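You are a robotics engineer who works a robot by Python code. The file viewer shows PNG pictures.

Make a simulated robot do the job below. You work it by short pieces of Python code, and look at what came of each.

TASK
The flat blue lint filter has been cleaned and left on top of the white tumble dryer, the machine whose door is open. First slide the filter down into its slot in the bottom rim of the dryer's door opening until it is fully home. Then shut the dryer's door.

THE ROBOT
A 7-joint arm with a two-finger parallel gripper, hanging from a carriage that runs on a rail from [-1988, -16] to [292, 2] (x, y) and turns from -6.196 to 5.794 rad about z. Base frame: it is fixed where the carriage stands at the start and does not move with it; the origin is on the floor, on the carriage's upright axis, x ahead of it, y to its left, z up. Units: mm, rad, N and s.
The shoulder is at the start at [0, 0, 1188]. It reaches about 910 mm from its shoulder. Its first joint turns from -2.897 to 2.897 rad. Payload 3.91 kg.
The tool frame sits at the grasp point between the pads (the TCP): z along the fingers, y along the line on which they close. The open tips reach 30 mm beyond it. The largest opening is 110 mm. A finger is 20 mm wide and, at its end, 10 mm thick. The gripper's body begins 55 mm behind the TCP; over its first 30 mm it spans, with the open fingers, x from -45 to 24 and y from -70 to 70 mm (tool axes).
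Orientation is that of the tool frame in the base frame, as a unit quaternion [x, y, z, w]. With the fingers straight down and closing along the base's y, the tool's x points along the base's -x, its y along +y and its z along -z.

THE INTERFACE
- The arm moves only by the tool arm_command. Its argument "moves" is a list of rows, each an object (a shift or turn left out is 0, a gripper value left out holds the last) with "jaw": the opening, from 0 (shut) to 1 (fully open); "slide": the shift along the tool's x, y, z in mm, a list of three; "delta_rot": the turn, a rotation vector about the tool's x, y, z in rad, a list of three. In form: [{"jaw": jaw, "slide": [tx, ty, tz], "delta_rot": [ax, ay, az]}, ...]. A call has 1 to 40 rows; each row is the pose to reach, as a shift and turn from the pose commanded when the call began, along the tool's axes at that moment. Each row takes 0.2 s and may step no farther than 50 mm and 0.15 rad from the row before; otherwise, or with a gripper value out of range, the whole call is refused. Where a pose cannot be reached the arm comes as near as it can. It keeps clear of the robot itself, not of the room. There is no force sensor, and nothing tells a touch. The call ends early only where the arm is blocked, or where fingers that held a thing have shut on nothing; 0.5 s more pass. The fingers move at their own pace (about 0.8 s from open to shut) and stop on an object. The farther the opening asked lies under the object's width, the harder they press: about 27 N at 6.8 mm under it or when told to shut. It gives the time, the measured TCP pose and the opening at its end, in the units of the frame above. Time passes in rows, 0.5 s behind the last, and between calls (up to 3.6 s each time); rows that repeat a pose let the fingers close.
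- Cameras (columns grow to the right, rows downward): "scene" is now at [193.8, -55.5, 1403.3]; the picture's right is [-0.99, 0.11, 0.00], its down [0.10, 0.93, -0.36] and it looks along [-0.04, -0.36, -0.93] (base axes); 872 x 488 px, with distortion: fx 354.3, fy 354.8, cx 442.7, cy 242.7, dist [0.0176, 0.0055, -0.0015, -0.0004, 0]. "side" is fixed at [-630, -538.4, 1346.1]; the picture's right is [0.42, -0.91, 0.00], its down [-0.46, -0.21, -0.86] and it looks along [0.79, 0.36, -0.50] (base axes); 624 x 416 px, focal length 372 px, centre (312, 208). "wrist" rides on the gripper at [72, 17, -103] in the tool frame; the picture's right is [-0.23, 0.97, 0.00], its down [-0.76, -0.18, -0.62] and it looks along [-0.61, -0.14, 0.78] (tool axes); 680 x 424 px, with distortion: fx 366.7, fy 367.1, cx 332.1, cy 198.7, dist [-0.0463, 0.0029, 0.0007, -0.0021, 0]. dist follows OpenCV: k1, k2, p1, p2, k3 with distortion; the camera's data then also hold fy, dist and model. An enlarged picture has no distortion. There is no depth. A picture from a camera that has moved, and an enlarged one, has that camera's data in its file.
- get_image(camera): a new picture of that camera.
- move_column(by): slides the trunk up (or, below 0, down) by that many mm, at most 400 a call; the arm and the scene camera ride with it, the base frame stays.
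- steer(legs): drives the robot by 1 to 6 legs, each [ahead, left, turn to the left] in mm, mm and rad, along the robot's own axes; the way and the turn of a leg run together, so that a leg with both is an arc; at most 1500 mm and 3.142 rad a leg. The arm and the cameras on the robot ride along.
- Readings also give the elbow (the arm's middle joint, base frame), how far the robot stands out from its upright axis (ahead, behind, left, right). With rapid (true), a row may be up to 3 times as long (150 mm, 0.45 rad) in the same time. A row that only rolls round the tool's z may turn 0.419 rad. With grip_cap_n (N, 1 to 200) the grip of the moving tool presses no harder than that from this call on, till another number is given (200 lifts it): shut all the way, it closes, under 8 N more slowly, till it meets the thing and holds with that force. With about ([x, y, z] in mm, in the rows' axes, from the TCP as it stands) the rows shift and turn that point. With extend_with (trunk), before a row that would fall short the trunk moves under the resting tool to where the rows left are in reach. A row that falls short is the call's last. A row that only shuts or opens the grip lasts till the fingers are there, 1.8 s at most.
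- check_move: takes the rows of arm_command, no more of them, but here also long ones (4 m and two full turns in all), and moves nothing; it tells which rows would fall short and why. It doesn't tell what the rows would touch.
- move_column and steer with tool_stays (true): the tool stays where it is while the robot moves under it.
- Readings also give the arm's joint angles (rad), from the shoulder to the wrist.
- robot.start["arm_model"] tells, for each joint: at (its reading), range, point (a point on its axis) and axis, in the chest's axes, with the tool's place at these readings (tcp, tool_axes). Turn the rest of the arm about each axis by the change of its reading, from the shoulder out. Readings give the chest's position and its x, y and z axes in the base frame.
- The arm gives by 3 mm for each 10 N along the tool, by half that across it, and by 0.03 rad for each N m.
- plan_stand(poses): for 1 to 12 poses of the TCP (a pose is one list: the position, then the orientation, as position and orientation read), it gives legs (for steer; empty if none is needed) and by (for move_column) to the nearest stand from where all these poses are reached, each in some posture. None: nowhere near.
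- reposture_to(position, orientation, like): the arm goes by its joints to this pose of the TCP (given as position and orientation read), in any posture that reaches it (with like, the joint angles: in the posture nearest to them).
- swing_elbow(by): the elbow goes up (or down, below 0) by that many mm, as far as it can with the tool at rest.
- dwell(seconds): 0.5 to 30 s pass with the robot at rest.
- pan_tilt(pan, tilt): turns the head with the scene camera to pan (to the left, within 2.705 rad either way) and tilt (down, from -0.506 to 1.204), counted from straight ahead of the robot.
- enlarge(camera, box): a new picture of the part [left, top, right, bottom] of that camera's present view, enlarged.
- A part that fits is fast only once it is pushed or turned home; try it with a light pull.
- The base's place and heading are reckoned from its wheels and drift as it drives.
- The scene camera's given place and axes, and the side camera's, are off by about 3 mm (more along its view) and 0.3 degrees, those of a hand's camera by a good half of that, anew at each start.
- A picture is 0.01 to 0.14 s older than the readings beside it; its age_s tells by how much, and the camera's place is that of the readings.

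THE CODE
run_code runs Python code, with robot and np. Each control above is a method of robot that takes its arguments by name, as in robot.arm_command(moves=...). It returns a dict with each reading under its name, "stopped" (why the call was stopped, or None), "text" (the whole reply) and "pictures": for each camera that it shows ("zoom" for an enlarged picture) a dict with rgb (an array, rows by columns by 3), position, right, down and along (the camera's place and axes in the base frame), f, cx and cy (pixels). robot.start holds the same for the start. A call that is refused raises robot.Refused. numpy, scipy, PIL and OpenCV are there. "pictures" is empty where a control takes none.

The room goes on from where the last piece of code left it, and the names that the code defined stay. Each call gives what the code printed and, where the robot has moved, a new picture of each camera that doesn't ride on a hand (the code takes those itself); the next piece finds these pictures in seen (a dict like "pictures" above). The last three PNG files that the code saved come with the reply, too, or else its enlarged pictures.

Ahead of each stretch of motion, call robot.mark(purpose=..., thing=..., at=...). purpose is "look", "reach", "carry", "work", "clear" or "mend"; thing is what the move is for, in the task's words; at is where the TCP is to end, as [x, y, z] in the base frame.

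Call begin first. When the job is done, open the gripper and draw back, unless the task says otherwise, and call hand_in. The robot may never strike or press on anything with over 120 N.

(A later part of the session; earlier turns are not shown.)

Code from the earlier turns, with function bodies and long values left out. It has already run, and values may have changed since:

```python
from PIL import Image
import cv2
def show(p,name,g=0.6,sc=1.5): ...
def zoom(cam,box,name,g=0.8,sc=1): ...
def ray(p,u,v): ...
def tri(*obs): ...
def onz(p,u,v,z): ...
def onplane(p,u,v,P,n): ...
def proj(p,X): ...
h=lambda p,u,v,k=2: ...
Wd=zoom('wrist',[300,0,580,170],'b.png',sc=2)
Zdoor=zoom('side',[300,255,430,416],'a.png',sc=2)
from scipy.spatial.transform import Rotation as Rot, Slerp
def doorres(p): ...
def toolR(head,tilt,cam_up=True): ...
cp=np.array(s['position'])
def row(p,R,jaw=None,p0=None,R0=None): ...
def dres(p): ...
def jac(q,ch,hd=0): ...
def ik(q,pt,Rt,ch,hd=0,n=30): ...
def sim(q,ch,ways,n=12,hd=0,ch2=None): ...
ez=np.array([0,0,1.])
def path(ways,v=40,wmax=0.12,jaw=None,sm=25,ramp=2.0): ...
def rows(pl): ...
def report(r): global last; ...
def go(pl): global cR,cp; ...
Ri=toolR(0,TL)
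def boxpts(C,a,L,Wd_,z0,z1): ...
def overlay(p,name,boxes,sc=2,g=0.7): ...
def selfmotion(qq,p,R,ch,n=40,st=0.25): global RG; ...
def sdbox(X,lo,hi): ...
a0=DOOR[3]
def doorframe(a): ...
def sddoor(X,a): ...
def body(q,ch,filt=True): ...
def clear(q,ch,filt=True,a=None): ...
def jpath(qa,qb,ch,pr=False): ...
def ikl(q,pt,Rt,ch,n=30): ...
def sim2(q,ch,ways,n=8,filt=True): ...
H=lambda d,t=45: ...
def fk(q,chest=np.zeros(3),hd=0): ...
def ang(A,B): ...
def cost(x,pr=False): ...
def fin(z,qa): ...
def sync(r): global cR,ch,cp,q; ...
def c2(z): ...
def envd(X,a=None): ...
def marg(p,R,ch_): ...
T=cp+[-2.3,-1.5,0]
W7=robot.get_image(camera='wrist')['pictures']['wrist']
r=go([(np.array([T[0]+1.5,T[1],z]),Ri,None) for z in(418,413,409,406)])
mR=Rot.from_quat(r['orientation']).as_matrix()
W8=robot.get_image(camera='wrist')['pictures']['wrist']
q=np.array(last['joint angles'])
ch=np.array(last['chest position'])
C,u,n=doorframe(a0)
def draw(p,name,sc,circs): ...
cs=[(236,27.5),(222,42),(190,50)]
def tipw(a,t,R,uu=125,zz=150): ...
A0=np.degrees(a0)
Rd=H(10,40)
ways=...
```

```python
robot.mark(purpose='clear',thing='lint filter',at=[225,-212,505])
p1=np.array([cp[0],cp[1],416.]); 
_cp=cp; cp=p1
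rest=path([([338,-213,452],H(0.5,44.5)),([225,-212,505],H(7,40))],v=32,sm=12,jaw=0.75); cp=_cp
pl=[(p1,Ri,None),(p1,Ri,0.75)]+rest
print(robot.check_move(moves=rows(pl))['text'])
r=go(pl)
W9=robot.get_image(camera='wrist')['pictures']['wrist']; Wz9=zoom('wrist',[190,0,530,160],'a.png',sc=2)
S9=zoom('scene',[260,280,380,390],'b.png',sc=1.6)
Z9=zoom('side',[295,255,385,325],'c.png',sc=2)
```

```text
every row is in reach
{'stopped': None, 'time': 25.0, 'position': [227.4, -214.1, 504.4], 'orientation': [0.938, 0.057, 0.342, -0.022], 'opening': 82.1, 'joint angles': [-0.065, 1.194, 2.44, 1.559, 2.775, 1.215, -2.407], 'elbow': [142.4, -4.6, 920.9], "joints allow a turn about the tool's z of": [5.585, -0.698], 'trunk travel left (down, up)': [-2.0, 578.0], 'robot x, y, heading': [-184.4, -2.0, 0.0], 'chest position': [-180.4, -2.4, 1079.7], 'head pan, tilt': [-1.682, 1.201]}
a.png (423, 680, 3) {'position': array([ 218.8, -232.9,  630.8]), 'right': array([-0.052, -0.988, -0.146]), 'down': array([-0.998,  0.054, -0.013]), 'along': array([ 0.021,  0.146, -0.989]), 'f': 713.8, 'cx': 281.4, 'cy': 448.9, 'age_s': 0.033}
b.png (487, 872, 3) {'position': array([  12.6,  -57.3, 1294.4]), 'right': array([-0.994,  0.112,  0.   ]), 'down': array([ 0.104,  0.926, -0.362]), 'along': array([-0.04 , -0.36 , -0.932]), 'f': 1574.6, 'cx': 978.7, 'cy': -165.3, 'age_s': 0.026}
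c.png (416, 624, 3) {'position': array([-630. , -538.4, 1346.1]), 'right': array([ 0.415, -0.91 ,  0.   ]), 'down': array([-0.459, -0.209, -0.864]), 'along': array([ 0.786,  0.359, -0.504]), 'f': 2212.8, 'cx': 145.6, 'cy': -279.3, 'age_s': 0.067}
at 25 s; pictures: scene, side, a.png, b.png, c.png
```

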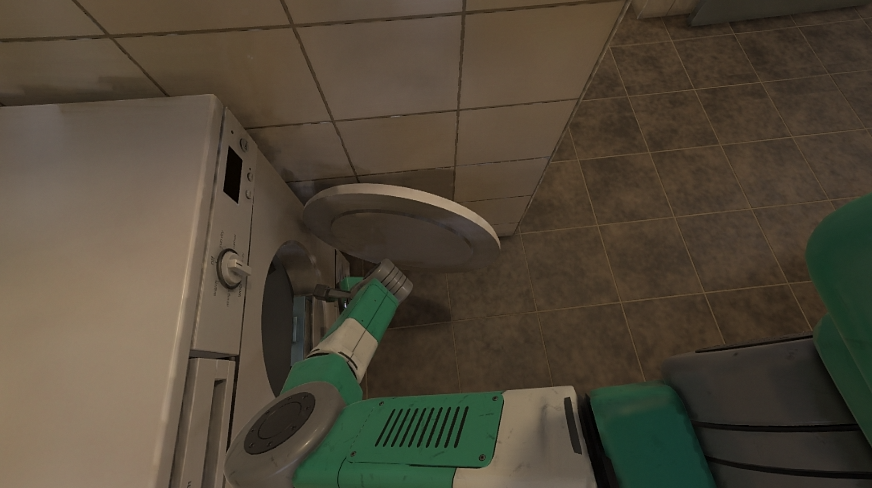

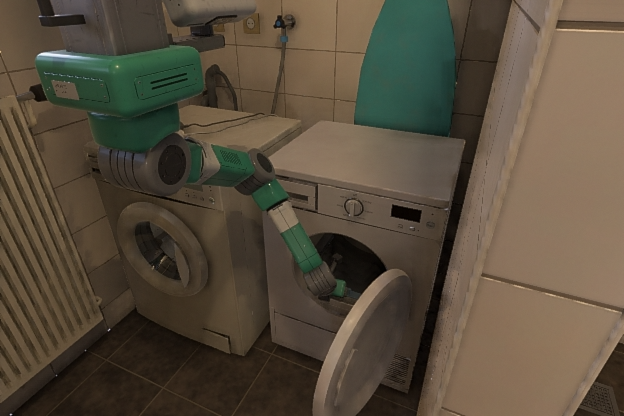

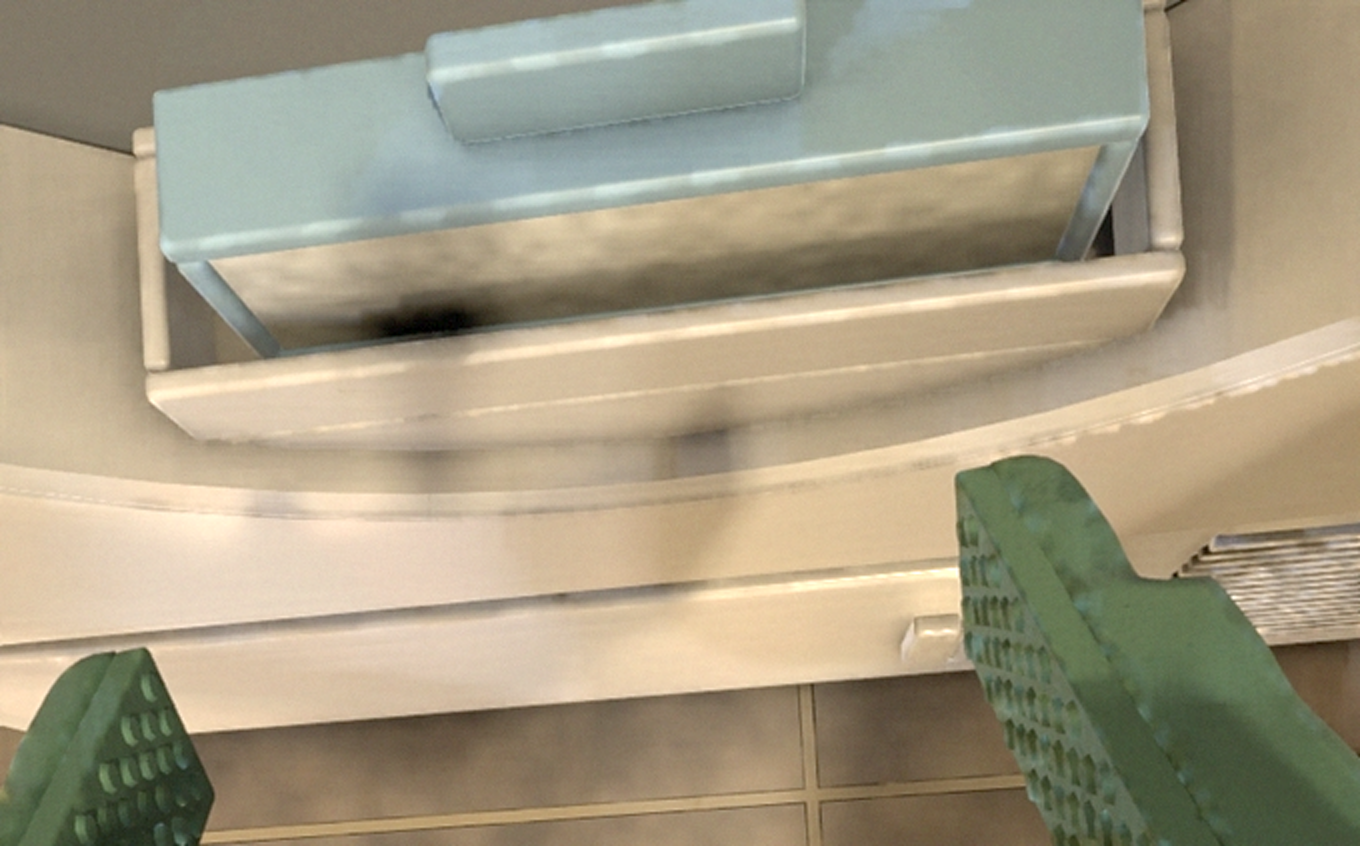

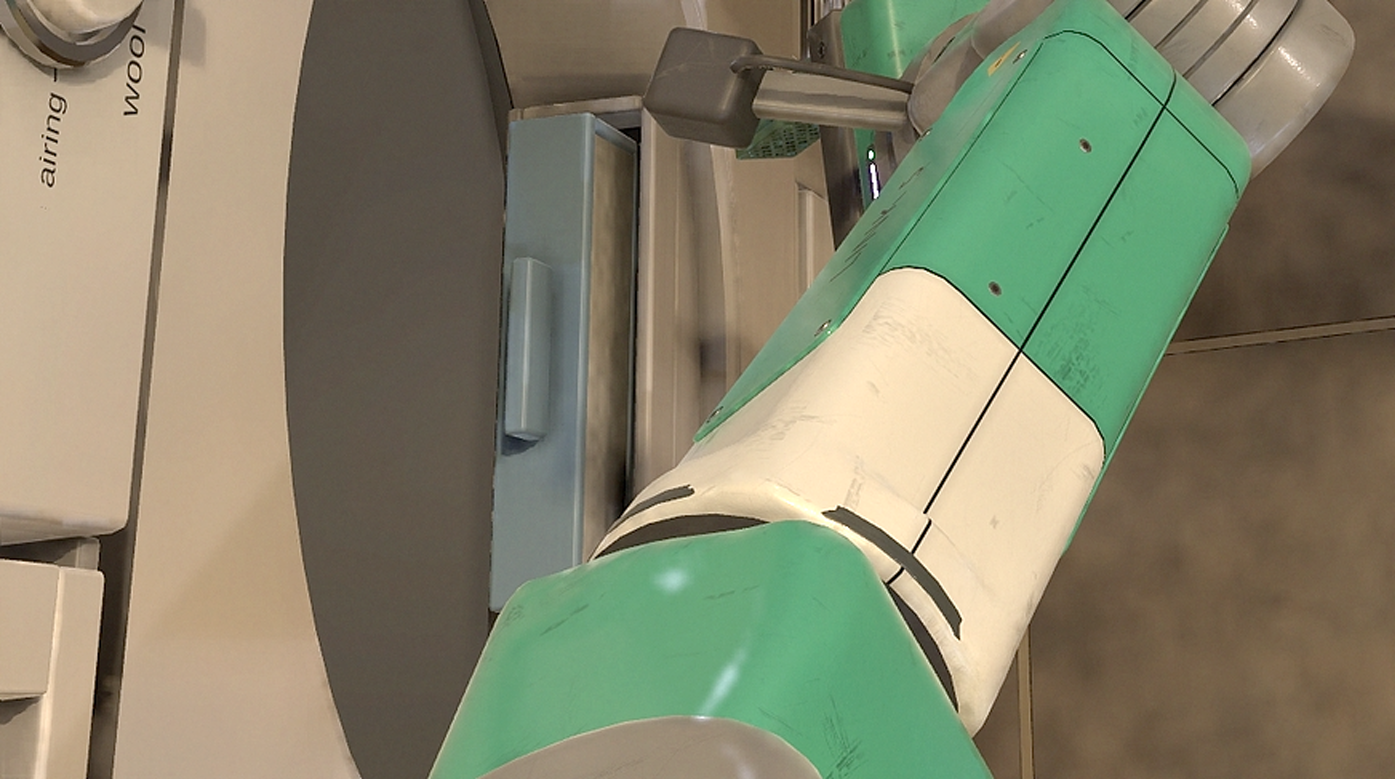

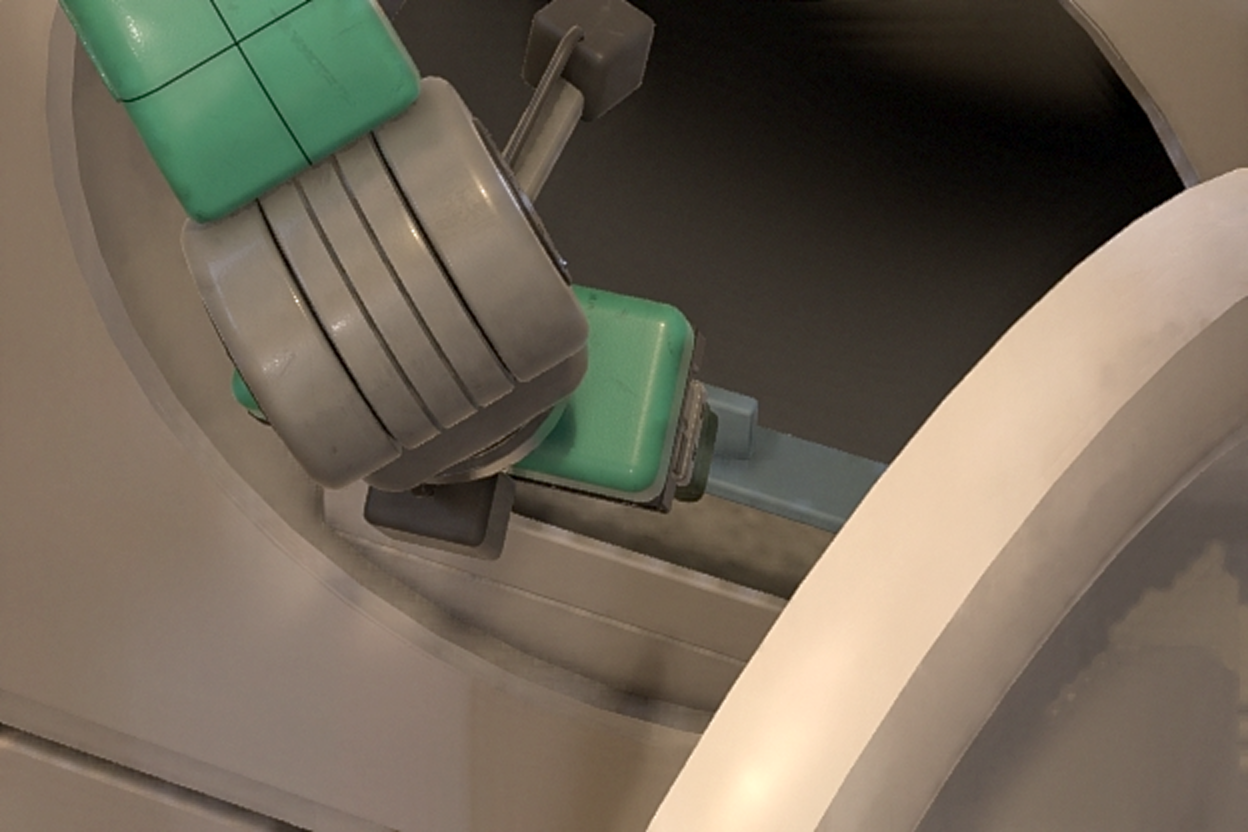

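```python
sync(r)
for z in(384,387,390):
    a_,b_=onz(*h(Wz9,162,247),z),onz(*h(Wz9,1147,120),z); print(z,a_,b_,np.linalg.norm(a_-b_))
print('tab top',tri(h(Wz9,801,20),h(Z9,753,407)),'slot',onz(*h(Wz9,147,397),356),onz(*h(Wz9,1185,272),356))
HAND=np.array([[x,y,z,3] for x in(-26,26) for y in(-70,-35,0,35,70) for z in(-55,-110)]+[[-46,y,z,3] for y in(-22,22) for z in(-72,-115)]+[[78,17,-110,28],[0,0,-135,45],[0,0,-205,68]])
FING=np.array([[x,y,z] for x in(-10,0,10) for y in(-10,0,10) for z in(30,20,10,5)]+[[x,y,z] for x in(-10,10) for y in(-14,14) for z in(0,-20,-40,-55)],float)
def sddoor(X,a):
    C,u,n=doorframe(a);Y=X-C;dn=np.abs(Y@n-15)-16;dr=np.hypot(Y@u,Y[:,2])-236
    return np.hypot(np.maximum(dn,0),np.maximum(dr,0))+np.minimum(np.maximum(dn,dr),0)
def pushR(a): 
    k=1-np.clip(a/A0,0,1); return H(4+8*k,32+13*k)
def pushw(a,gap=0,uu=128,zz=140):
    R=pushR(a); C,u,n=doorframe(np.radians(a)); off=-((FING-[0,0,30])@R.T@n).min()
    return tipw(a,31+off+gap,R,uu,zz)
reach=[([120,-215,640],H(6,36)),([-20,-265,765],pushR(A0)),pushw(A0,18,145,262),pushw(A0,22)]
plr=path(reach,v=42,sm=22,jaw=0.0)
def simpl(q,pl,angs=None):
    for i,x in enumerate(pl):
        q,e=ikl(q,x[0],x[1],ch); a=a0 if angs is None else np.radians(angs[i]); c,p,R=clear(q,ch,False,a)
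        print(p.round(),q.round(2),round(e,3),c,'fing',sddoor(p+FING@R.T,a).min().round())
    return q
qe=simpl(q,plr); angs=np.linspace(A0,0,11); plp=[(*pushw(a),None) for a in angs]; print(); qe=simpl(qe,plp,angs)
print(len(plr),robot.check_move(moves=rows(plr+plp))['text'])
```

```text
384 [ 347.441 -128.484  384.   ] [ 347.679 -301.099  384.   ] 172.61533046848825
387 [ 345.878 -129.753  387.   ] [ 346.112 -300.27   387.   ] 170.51708901222628
390 [ 344.314 -131.022  390.   ] [ 344.546 -299.441  390.   ] 168.41884755596428
tab top (array([ 355.118, -243.821,  411.095]), [0.7, 0.7]) slot [ 331.607 -111.925  356.   ] [ 333.314 -313.834  356.   ]
[ 221. -214.  512.] [-0.07  1.21  2.44  1.6   2.77  1.24 -2.41] 0.001 {'dryer': 71, 'knob': 96, 'wash': 114, 'wall': 258, 'door': 81} fing 169.0
[ 202. -214.  536.] [-0.09  1.25  2.43  1.72  2.76  1.3  -2.42] 0.0 {'dryer': 87, 'knob': 90, 'wash': 109, 'wall': 259, 'door': 77} fing 164.0
[ 177. -215.  568.] [-0.11  1.3   2.41  1.87  2.73  1.38 -2.43] 0.0 {'dryer': 110, 'knob': 92, 'wash': 106, 'wall': 259, 'door': 73} fing 158.0
[ 152. -215.  600.] [-0.13  1.34  2.39  2.    2.7   1.46 -2.45] 0.0 {'dryer': 124, 'knob': 106, 'wash': 106, 'wall': 260, 'door': 78} fing 152.0
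[ 126. -216.  631.] [-0.14  1.37  2.35  2.12  2.66  1.55 -2.47] 0.0 {'dryer': 129, 'knob': 129, 'wash': 109, 'wall': 259, 'door': 72} fing 144.0
[  98. -223.  659.] [-0.12  1.38  2.3   2.22  2.61  1.63 -2.49] 0.0 {'dryer': 131, 'knob': 155, 'wash': 117, 'wall': 252, 'door': 64} fing 131.0
[  69. -233.  686.] [-0.08  1.37  2.24  2.29  2.55  1.73 -2.51] 0.0 {'dryer': 130, 'knob': 182, 'wash': 129, 'wall': 243, 'door': 54} fing 115.0
[  40. -244.  712.] [-0.03  1.36  2.17  2.36  2.48  1.83 -2.54] 0.0 {'dryer': 129, 'knob': 194, 'wash': 144, 'wall': 233, 'door': 53} fing 105.0
[  10. -254.  738.] [ 0.03  1.33  2.08  2.41  2.41  1.93 -2.58] 0.0 {'dryer': 128, 'knob': 199, 'wash': 162, 'wall': 223, 'door': 75} fing 95.0
[ -17. -270.  759.] [ 0.12  1.31  1.99  2.42  2.32  2.01 -2.63] 0.0 {'dryer': 131, 'knob': 187, 'wash': 190, 'wall': 208, 'door': 101} fing 83.0
[ -39. -300.  766.] [ 0.25  1.34  1.94  2.36  2.22  2.   -2.7 ] 0.0 {'dryer': 146, 'knob': 178, 'wash': 240, 'wall': 179, 'door': 113} fing 61.0
[ -58. -335.  768.] [ 0.37  1.33  1.88  2.26  2.18  2.01 -2.72] 0.0 {'dryer': 160, 'knob': 176, 'wash': 277, 'wall': 143, 'door': 125} fing 49.0
[ -78. -370.  769.] [ 0.49  1.33  1.84  2.15  2.14  2.   -2.71] 0.0 {'dryer': 177, 'knob': 186, 'wash': 306, 'wall': 108, 'door': 137} fing 55.0
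[ -92. -398.  761.] [ 0.57  1.31  1.82  2.04  2.15  1.99 -2.7 ] 0.0 {'dryer': 191, 'knob': 196, 'wash': 325, 'wall': 80, 'door': 139} fing 57.0
[ -92. -408.  729.] [ 0.59  1.28  1.87  1.97  2.2   1.93 -2.68] 0.0 {'dryer': 192, 'knob': 194, 'wash': 328, 'wall': 71, 'door': 112} fing 33.0
[ -87. -410.  689.] [ 0.6   1.24  1.93  1.9   2.26  1.86 -2.67] 0.0 {'dryer': 191, 'knob': 189, 'wash': 325, 'wall': 68, 'door': 75} fing 21.0
[ -83. -412.  659.] [ 0.61  1.21  1.98  1.83  2.3   1.8  -2.66] 0.0 {'dryer': 192, 'knob': 187, 'wash': 325, 'wall': 66, 'door': 48} fing 22.0
[ -82. -413.  649.] [ 0.61  1.2   1.99  1.81  2.31  1.78 -2.65] 0.001 {'dryer': 193, 'knob': 187, 'wash': 325, 'wall': 65, 'door': 39} fing 22.0

[ -76. -392.  649.] [ 0.56  1.2   2.02  1.88  2.33  1.79 -2.68] 0.0 {'dryer': 182, 'knob': 177, 'wash': 312, 'wall': 86, 'door': 37} fing -0.0
[ -66. -346.  648.] [ 0.47  1.21  2.11  2.01  2.37  1.83 -2.75] 0.0 {'dryer': 165, 'knob': 165, 'wash': 288, 'wall': 131, 'door': 39} fing -0.0
[ -50. -301.  648.] [ 0.37  1.23  2.2   2.12  2.42  1.85 -2.81] 0.0 {'dryer': 149, 'knob': 159, 'wash': 262, 'wall': 175, 'door': 41} fing -0.0
[ -28. -258.  648.] [ 0.27  1.27  2.3   2.22  2.47  1.84 -2.84] 0.0 {'dryer': 137, 'knob': 164, 'wash': 229, 'wall': 216, 'door': 43} fing -0.0
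[  -0. -219.  647.] [ 0.17  1.32  2.4   2.28  2.53  1.81 -2.86] 0.0 {'dryer': 131, 'knob': 180, 'wash': 198, 'wall': 254, 'door': 45} fing -0.0
[  33. -184.  647.] [ 0.08  1.39  2.49  2.32  2.6   1.75 -2.87] 0.0 {'dryer': 133, 'knob': 189, 'wash': 172, 'wall': 287, 'door': 46} fing -0.0
[  71. -153.  646.] [-0.01  1.47  2.56  2.33  2.66  1.66 -2.85] 0.0 {'dryer': 145, 'knob': 196, 'wash': 156, 'wall': 315, 'door': 47} fing -0.0
[ 112. -128.  646.] [-0.18  1.49  2.57  2.3   2.76  1.61 -2.71] 0.0 {'dryer': 149, 'knob': 165, 'wash': 113, 'wall': 338, 'door': 47} fing 0.0
[ 157. -108.  646.] [-0.28  1.52  2.56  2.25  2.8   1.52 -2.62] 0.0 {'dryer': 138, 'knob': 136, 'wash': 102, 'wall': 356, 'door': 46} fing 0.0
[203. -95. 645.] [-0.32  1.57  2.56  2.16  2.8   1.41 -2.58] 0.0 {'dryer': 95, 'knob': 105, 'wash': 111, 'wall': 366, 'door': 40} fing 0.0
[250. -88. 645.] [-0.33  1.6   2.54  2.06  2.78  1.32 -2.54] 0.0 {'dryer': 52, 'knob': 79, 'wash': 106, 'wall': 370, 'door': 32} fing 0.0
18 every row is in reach
at 25 s; pictures: scene, side
```

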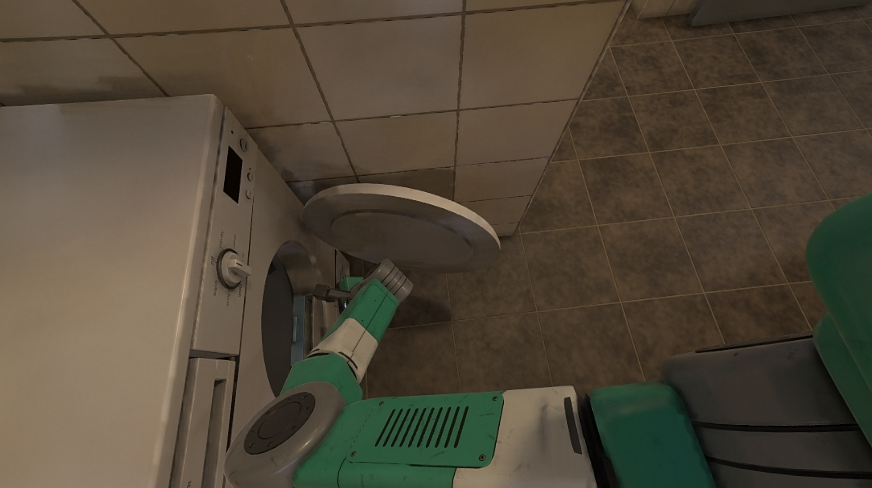

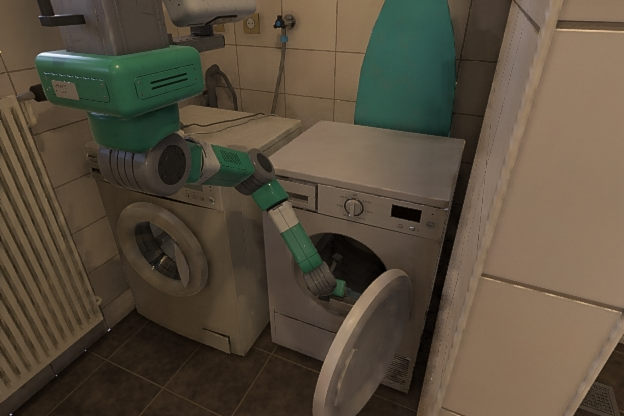

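```python
reach=[([120,-215,640],H(6,35)),([-15,-268,752],H(3,30)),pushw(A0,18,145,250),pushw(A0,20)]
plr=path(reach,v=42,sm=22,jaw=0.0)
plr=[(p,R,max(0,0.75-0.15*(i+1))) for i,(p,R,_) in enumerate(plr)]
print(min(sddoor(p+FING@R.T,a0).min() for p,R,_ in plr))
assert 'every row' in robot.check_move(moves=rows(plr+plp))['text']
robot.mark(purpose='reach',thing="dryer's door",at=plr[-1][0].tolist())
r=go(plr)
W10=robot.get_image(camera='wrist')['pictures']['wrist']; show(W10,'a.png',0.7,1.5)
Z10=zoom('side',[270,220,450,416],'b.png',sc=2)
S10=zoom('scene',[260,280,380,390],'c.png',sc=1.2)
```

```text
19.244725663678587
{'stopped': None, 'time': 28.9, 'position': [-83.0, -409.4, 649.9], 'orientation': [0.961, 0.032, 0.274, -0.009], 'opening': 0.1, 'joint angles': [0.675, 1.333, 2.089, 1.822, 2.183, 1.662, -2.751], 'elbow': [66.1, -237.9, 976.5], "joints allow a turn about the tool's z of": [5.934, -0.698], 'trunk travel left (down, up)': [-2.0, 578.0], 'robot x, y, heading': [-184.4, -2.0, 0.0], 'chest position': [-180.4, -2.4, 1080.0], 'head pan, tilt': [-1.682, 1.201]}
b.png (416, 624, 3) {'position': array([-630. , -538.4, 1346.1]), 'right': array([ 0.415, -0.91 ,  0.   ]), 'down': array([-0.459, -0.209, -0.864]), 'along': array([ 0.786,  0.359, -0.504]), 'f': 790.3, 'cx': 210.1, 'cy': -25.5, 'age_s': 0.088}
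c.png (487, 872, 3) {'position': array([  12.6,  -57.4, 1294.7]), 'right': array([-0.994,  0.112,  0.   ]), 'down': array([ 0.104,  0.926, -0.362]), 'along': array([-0.04 , -0.36 , -0.932]), 'f': 1574.6, 'cx': 978.7, 'cy': -165.3, 'age_s': 0.048}
at 29 s; pictures: scene, side, a.png, b.png, c.png
```

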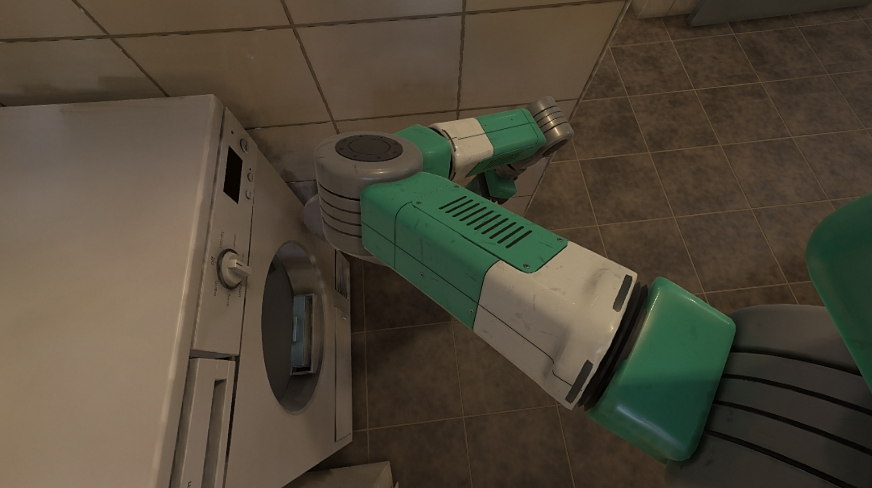

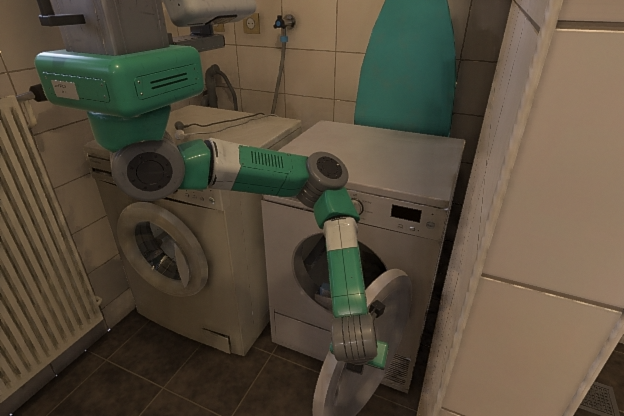

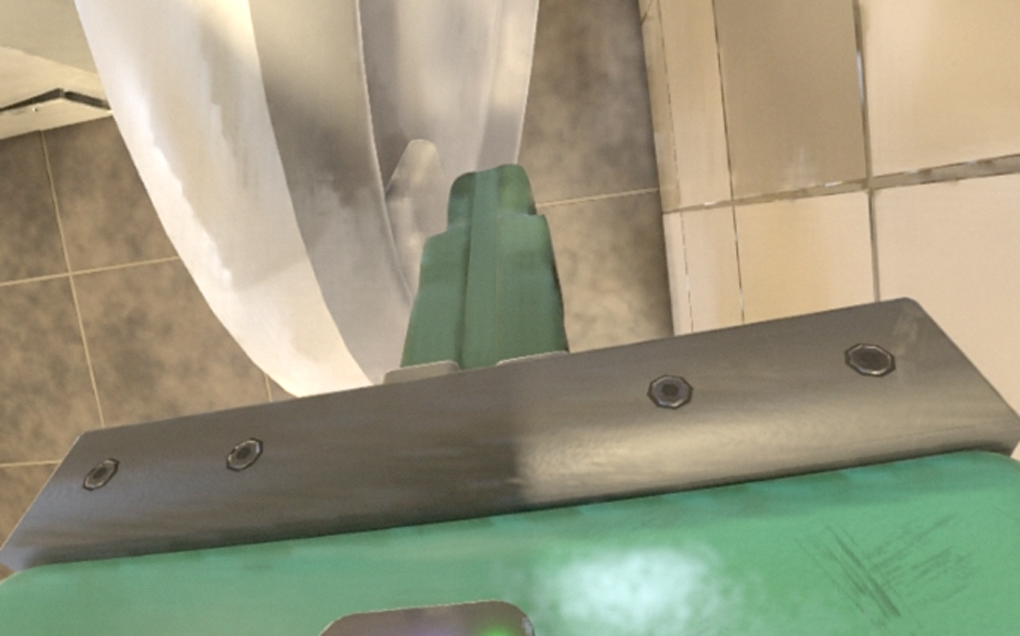

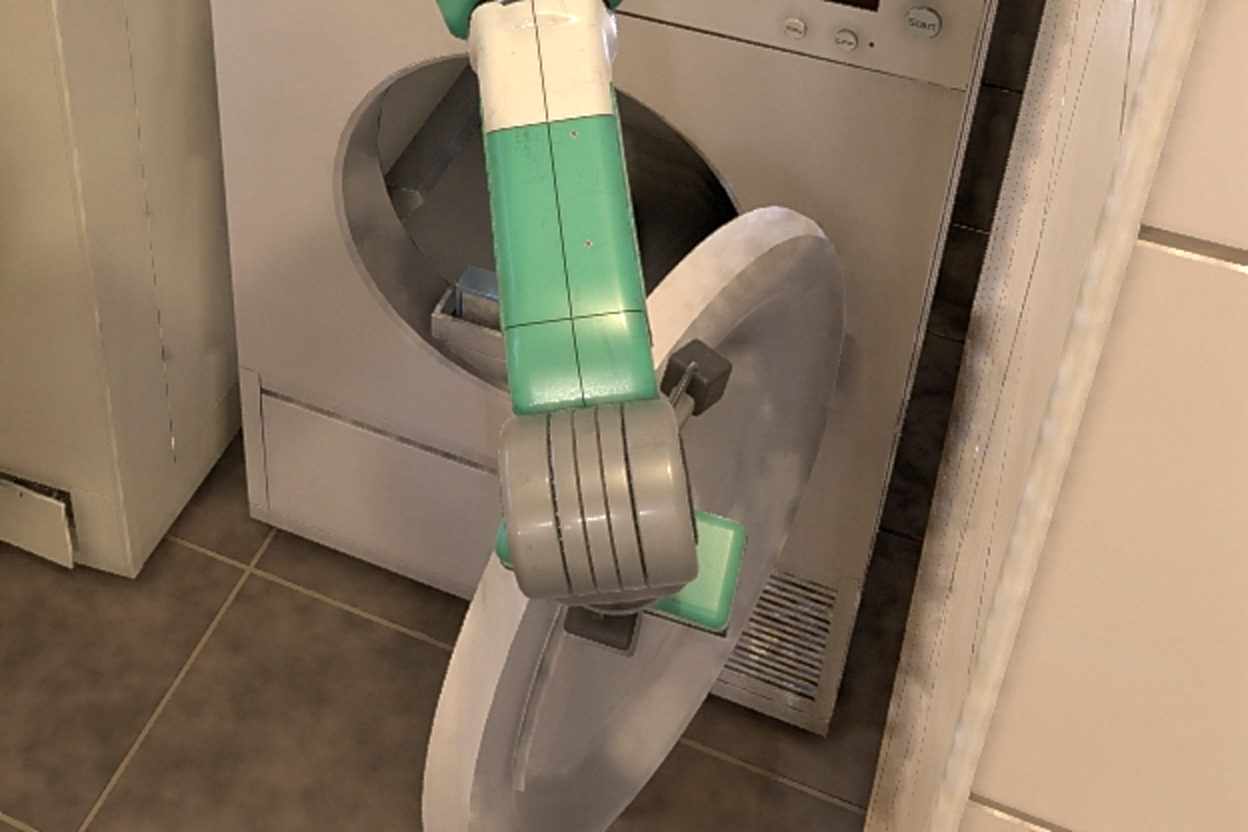

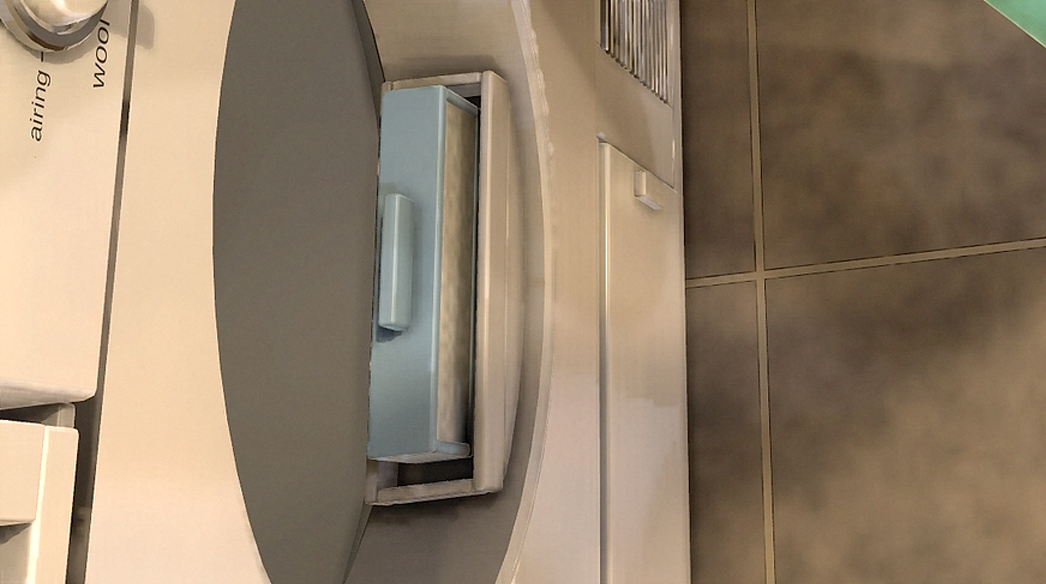

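```python
N=22; k=np.arange(N)+.5; wv=np.minimum(1,np.minimum((k+0.5)/4,(N-k)/5)); t=np.cumsum(wv)/wv.sum()
angs=(A0+3)+(3.0-(A0+3))*t
plp=[(*pushw(a),None) for a in angs]
assert 'every row' in robot.check_move(moves=rows(plp+[(*pushw(-2),None)]))['text']
robot.mark(purpose='work',thing="dryer's door",at=pushw(0)[0].tolist())
r=go(plp); print(cp)
W11=robot.get_image(camera='wrist')['pictures']['wrist']; show(W11,'a.png',0.7,2)
Z11=zoom('side',[240,190,480,416],'b.png',sc=2)
```

```text
{'stopped': None, 'time': 33.6, 'position': [228.0, -88.5, 645.2], 'orientation': [0.922, 0.093, 0.375, -0.04], 'opening': 0.1, 'joint angles': [-0.431, 1.517, 2.478, 2.108, 2.838, 1.398, -2.433], 'elbow': [149.6, 125.5, 1033.3], "joints allow a turn about the tool's z of": [5.585, -0.524], 'trunk travel left (down, up)': [-2.0, 578.0], 'robot x, y, heading': [-184.4, -2.0, 0.0], 'chest position': [-181.7, -0.5, 1079.6], 'head pan, tilt': [-1.682, 1.201]}
[231.063 -90.164 644.756]
b.png (416, 624, 3) {'position': array([-630. , -538.4, 1346.1]), 'right': array([ 0.415, -0.91 ,  0.   ]), 'down': array([-0.459, -0.209, -0.864]), 'along': array([ 0.786,  0.359, -0.504]), 'f': 685.4, 'cx': 223.6, 'cy': 33.1, 'age_s': 0.091}
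at 34 s; pictures: scene, side, a.png, b.png
```

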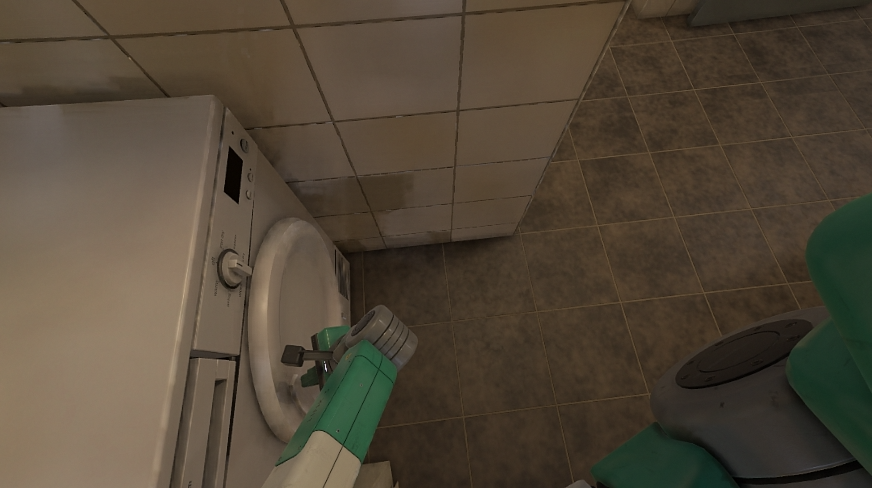

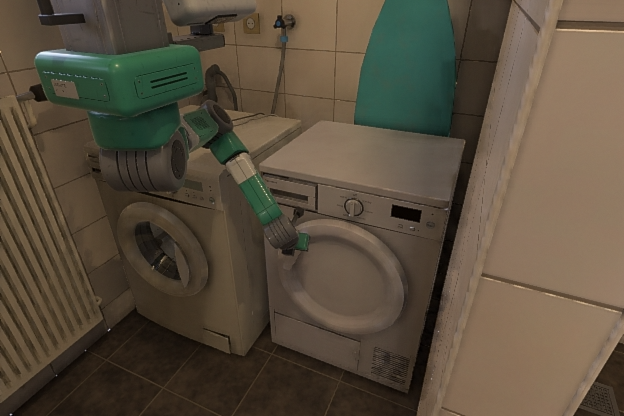

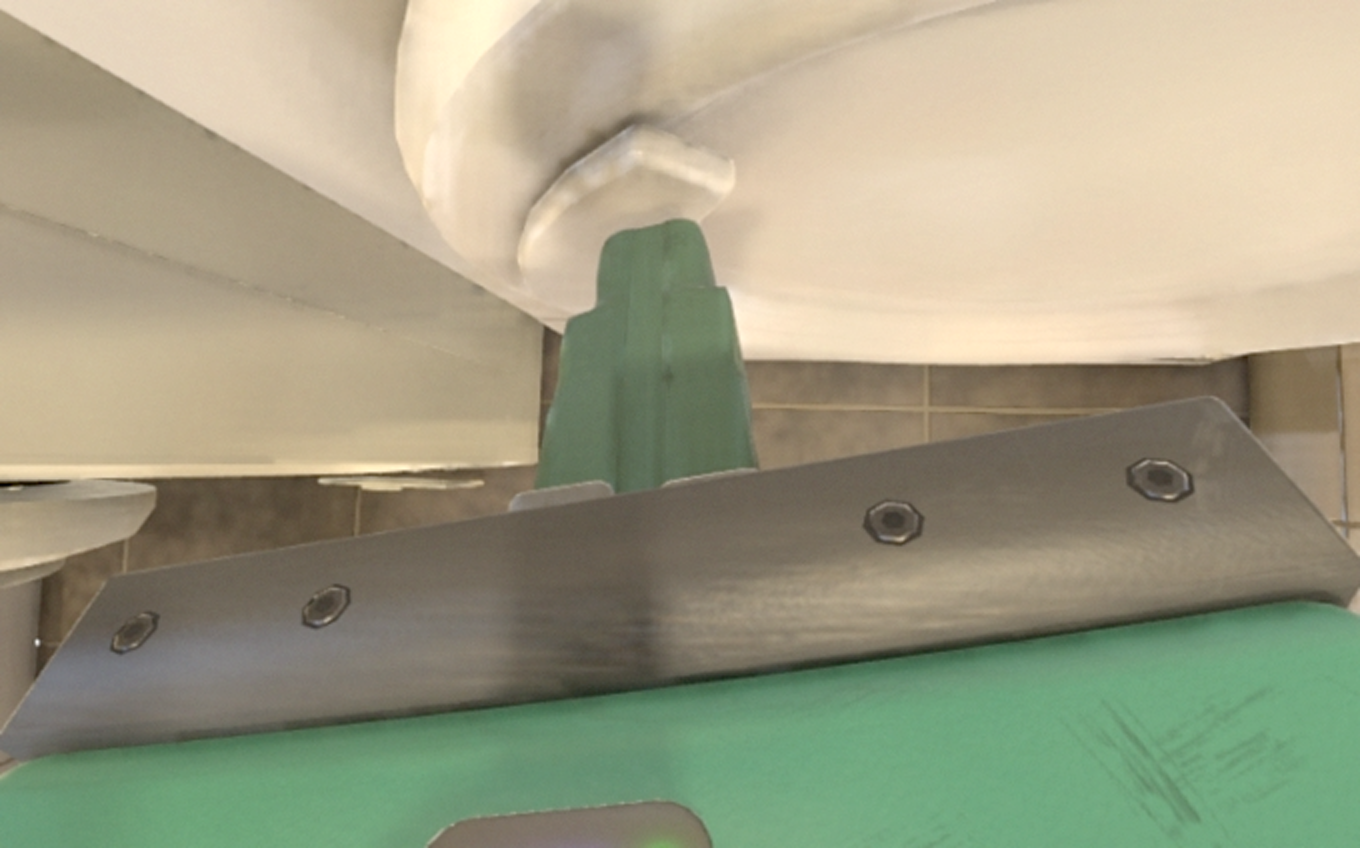

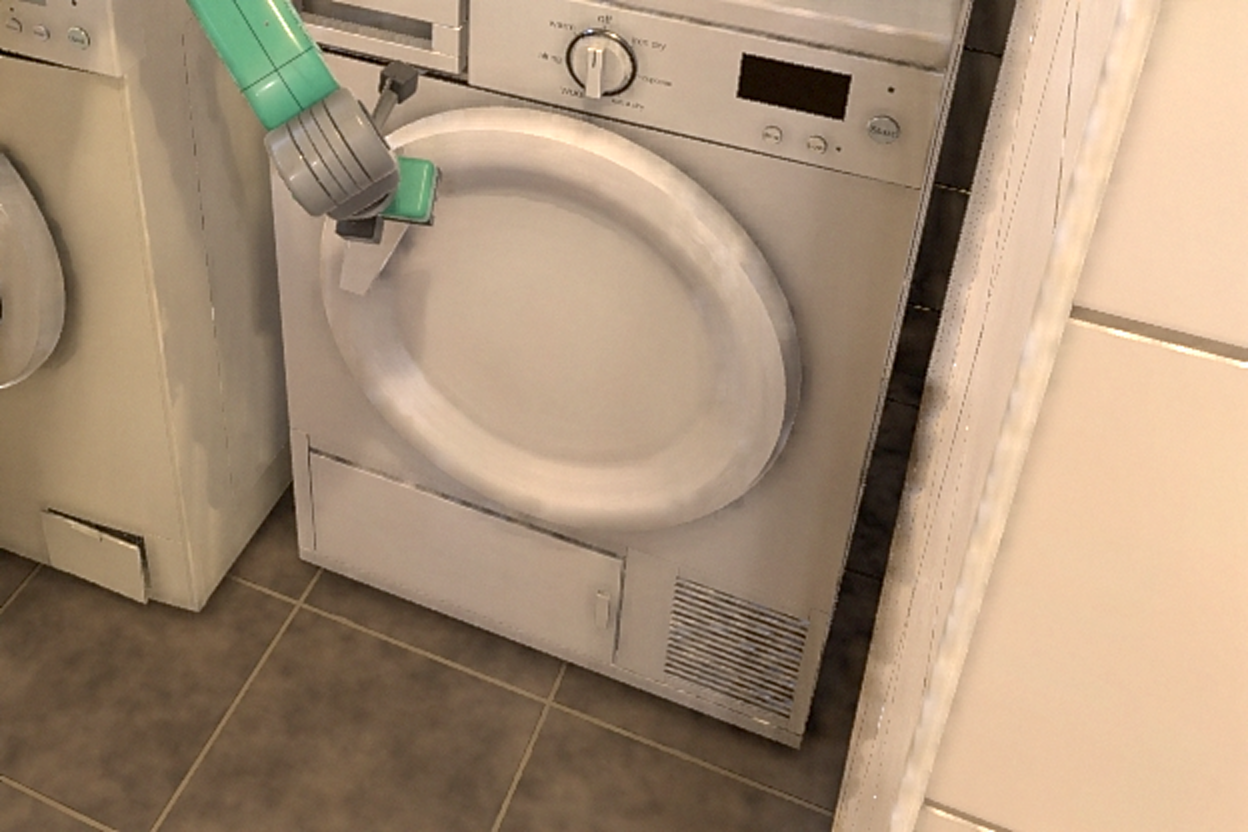

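```python
def drawd(p,name,sc,angs,rad=236,t=0):
    show(p,name,0.9,sc); im=np.array(Image.open(name)); th=np.radians(np.arange(-30,200,6))
    for a,col in zip(angs,[(255,0,0),(0,0,255),(0,160,0)]):
        C,u,n=doorframe(np.radians(a))
        for x in (proj(p,C+t*n+rad*(np.outer(np.cos(th),u)+np.outer(np.sin(th),ez)))+.5)*sc-.5: cv2.circle(im,(int(x[0]),int(x[1])),2,col,-1)
    Image.fromarray(im).save(name)
S11=zoom('scene',[220,205,370,455],'a.png',sc=2); drawd(S11,'a.png',2,[0,3])
S11b=zoom('scene',[220,350,370,455],'b.png',sc=1.6); drawd(S11b,'b.png',1.6,[0,3])
W11z=zoom('wrist',[180,0,440,160],'c.png',g=1.3,sc=2)
```

```text
a.png (487, 872, 3) {'position': array([  12.5,  -57.3, 1295.7]), 'right': array([-0.994,  0.112,  0.   ]), 'down': array([ 0.104,  0.926, -0.362]), 'along': array([-0.041, -0.36 , -0.932]), 'f': 695.0, 'cx': 723.1, 'cy': 73.6, 'age_s': 0.05}
b.png (487, 872, 3) {'position': array([  12.5,  -57.3, 1295.7]), 'right': array([-0.994,  0.112,  0.   ]), 'down': array([ 0.104,  0.926, -0.362]), 'along': array([-0.041, -0.36 , -0.932]), 'f': 1653.2, 'cx': 1118.9, 'cy': -496.8, 'age_s': 0.05}
c.png (423, 680, 3) {'position': array([ 211.9, -108.8,  770.3]), 'right': array([ 0.036, -0.986, -0.162]), 'down': array([-0.996, -0.022, -0.085]), 'along': array([ 0.08 ,  0.165, -0.983]), 'f': 939.9, 'cx': 396.9, 'cy': 521.0, 'age_s': 0.057}
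at 34 s; pictures: a.png, b.png, c.png
```

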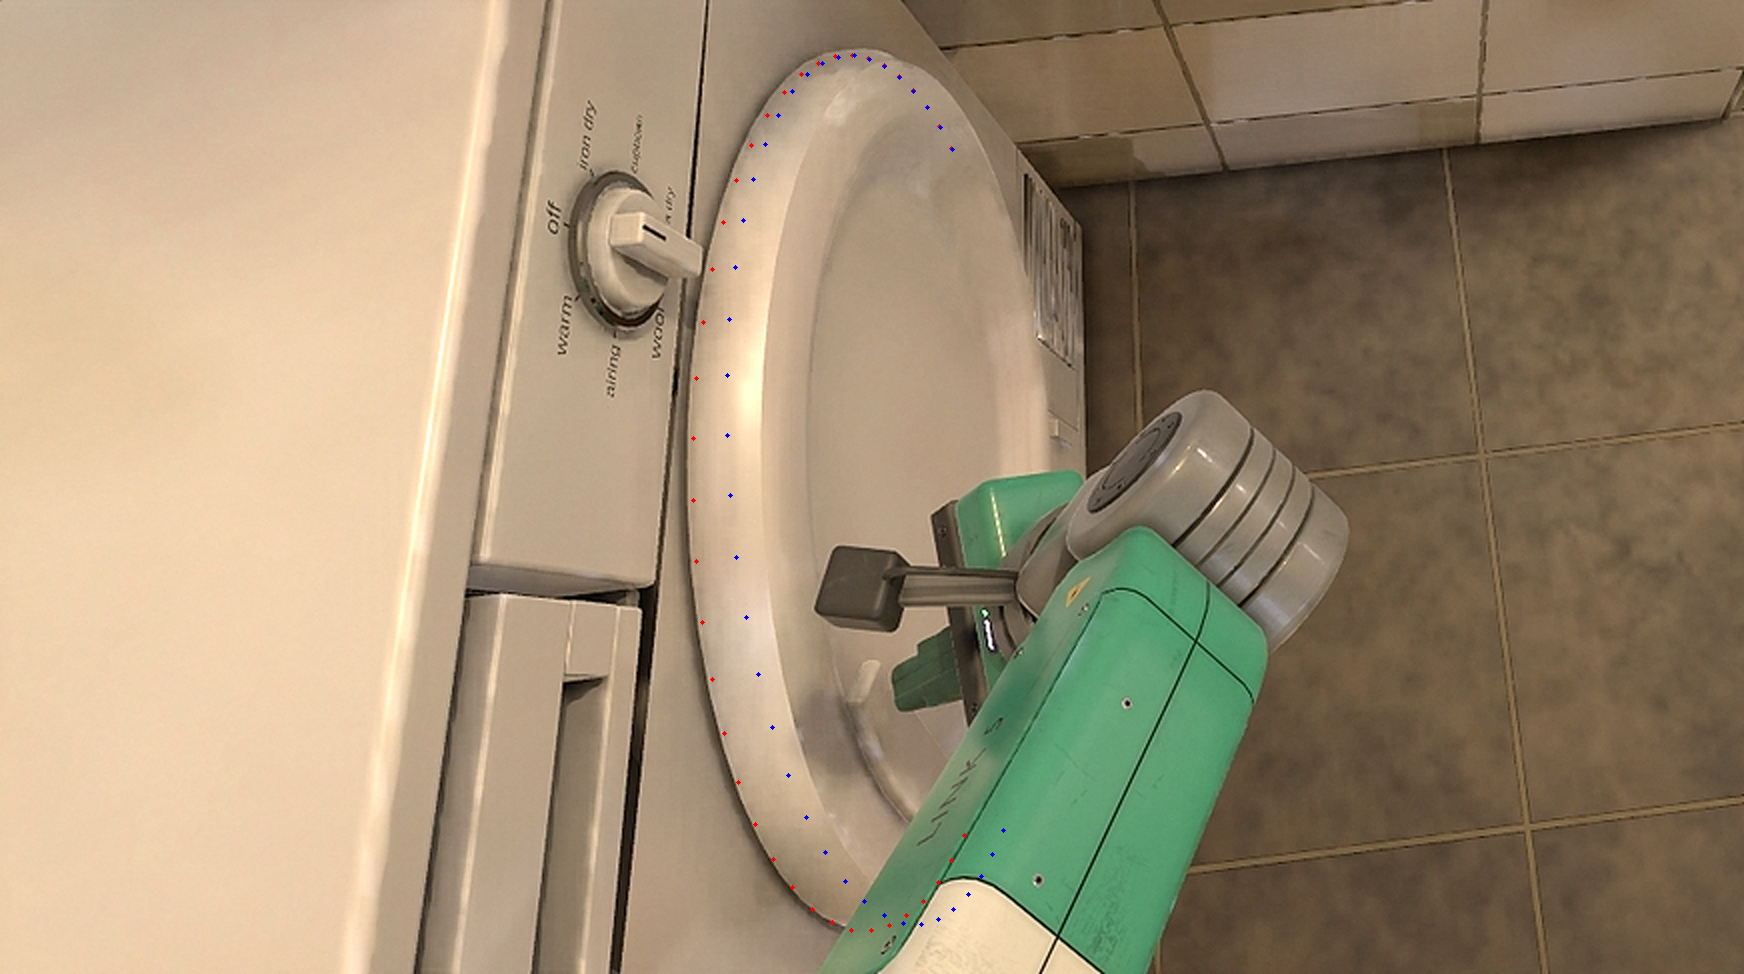

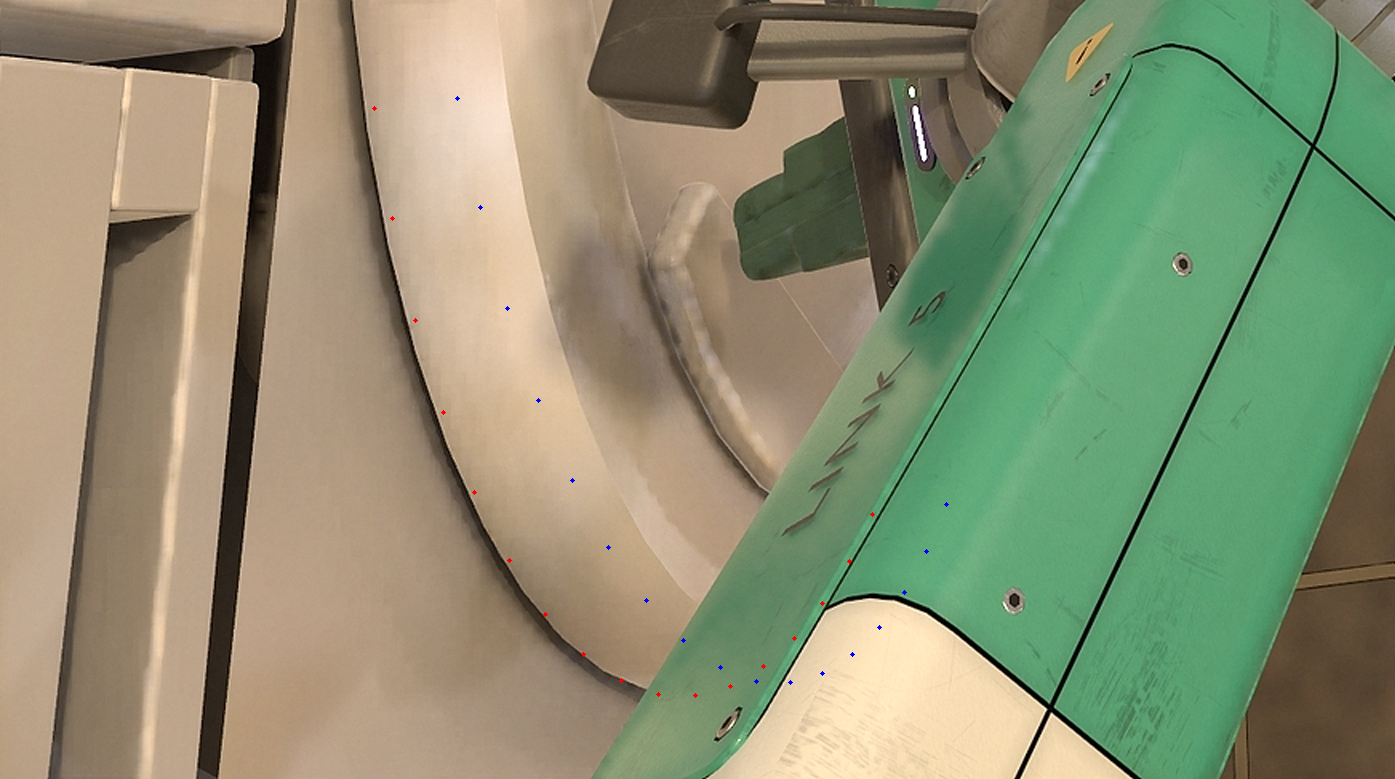

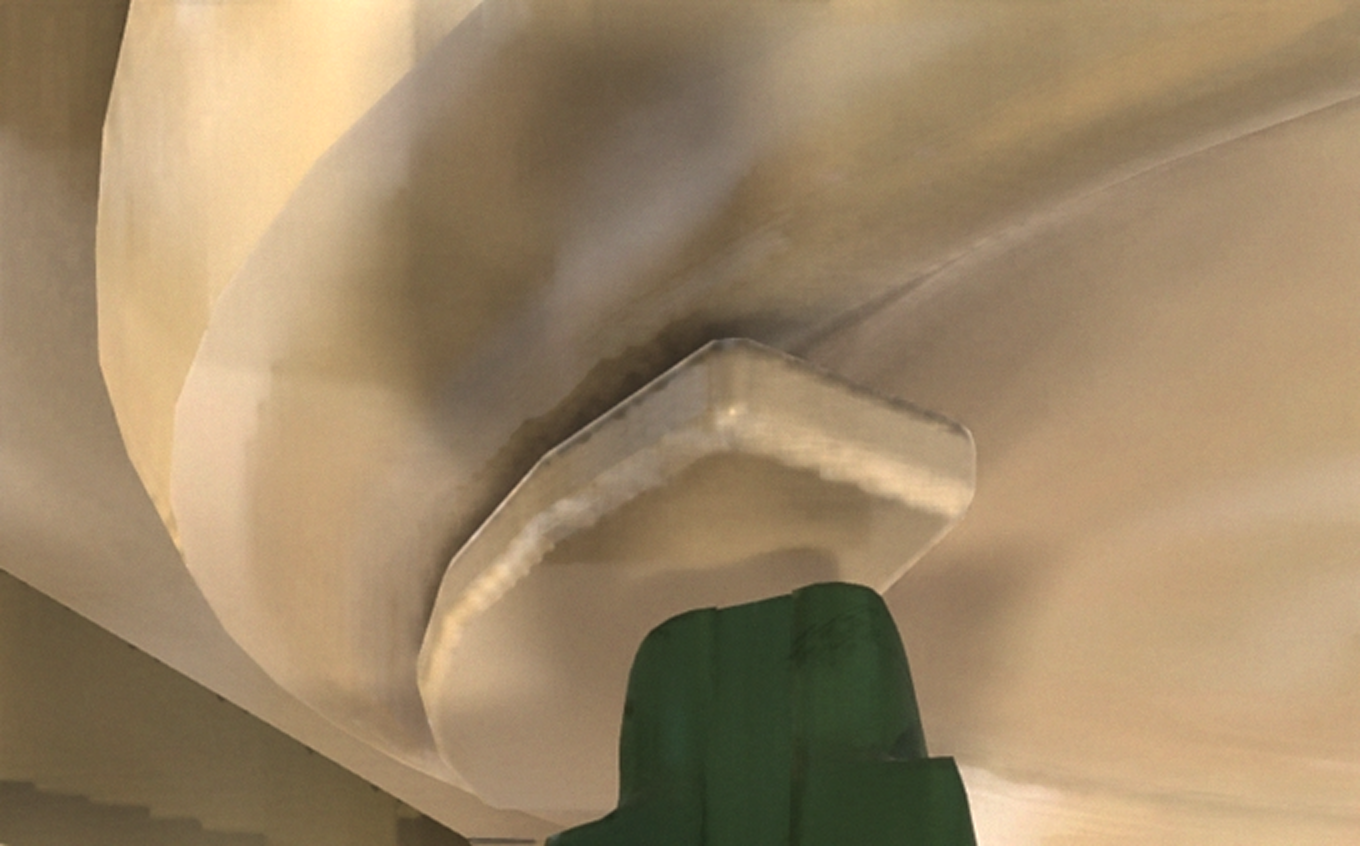

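```python
pe,Re=pushw(0)
robot.mark(purpose='work',thing="dryer's door",at=pe.tolist())
r=go([(np.array([x,pe[1],pe[2]]),Re,None) for x in(236,243,249,253,256)]); print(cp)
S12b=zoom('scene',[220,350,370,455],'b.png',sc=1.6); drawd(S12b,'b.png',1.6,[0,3])
W12z=zoom('wrist',[180,0,440,160],'c.png',g=1.3,sc=1.5)
```

```text
{'stopped': None, 'time': 34.9, 'position': [238.8, -85.3, 644.5], 'orientation': [0.922, 0.097, 0.372, -0.042], 'opening': 0.1, 'joint angles': [-0.438, 1.524, 2.459, 2.068, 2.815, 1.356, -2.407], 'elbow': [150.7, 128.8, 1036.7], "joints allow a turn about the tool's z of": [5.411, -0.698], 'trunk travel left (down, up)': [-2.0, 578.0], 'robot x, y, heading': [-184.6, -2.0, 0.0], 'chest position': [-186.1, -2.4, 1081.0], 'head pan, tilt': [-1.682, 1.201]}
[256.    -88.181 644.565]
b.png (487, 872, 3) {'position': array([   9.2,  -57. , 1295.1]), 'right': array([-0.994,  0.112,  0.003]), 'down': array([ 0.103,  0.926, -0.362]), 'along': array([-0.043, -0.36 , -0.932]), 'f': 1653.2, 'cx': 1118.9, 'cy': -496.8, 'age_s': 0.046}
c.png (423, 680, 3) {'position': array([ 225.6, -106.1,  768.9]), 'right': array([ 0.045, -0.986, -0.163]), 'down': array([-0.996, -0.032, -0.08 ]), 'along': array([ 0.074,  0.166, -0.983]), 'f': 939.9, 'cx': 396.9, 'cy': 521.0, 'age_s': 0.053}
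at 35 s; pictures: scene, side, b.png, c.png
```

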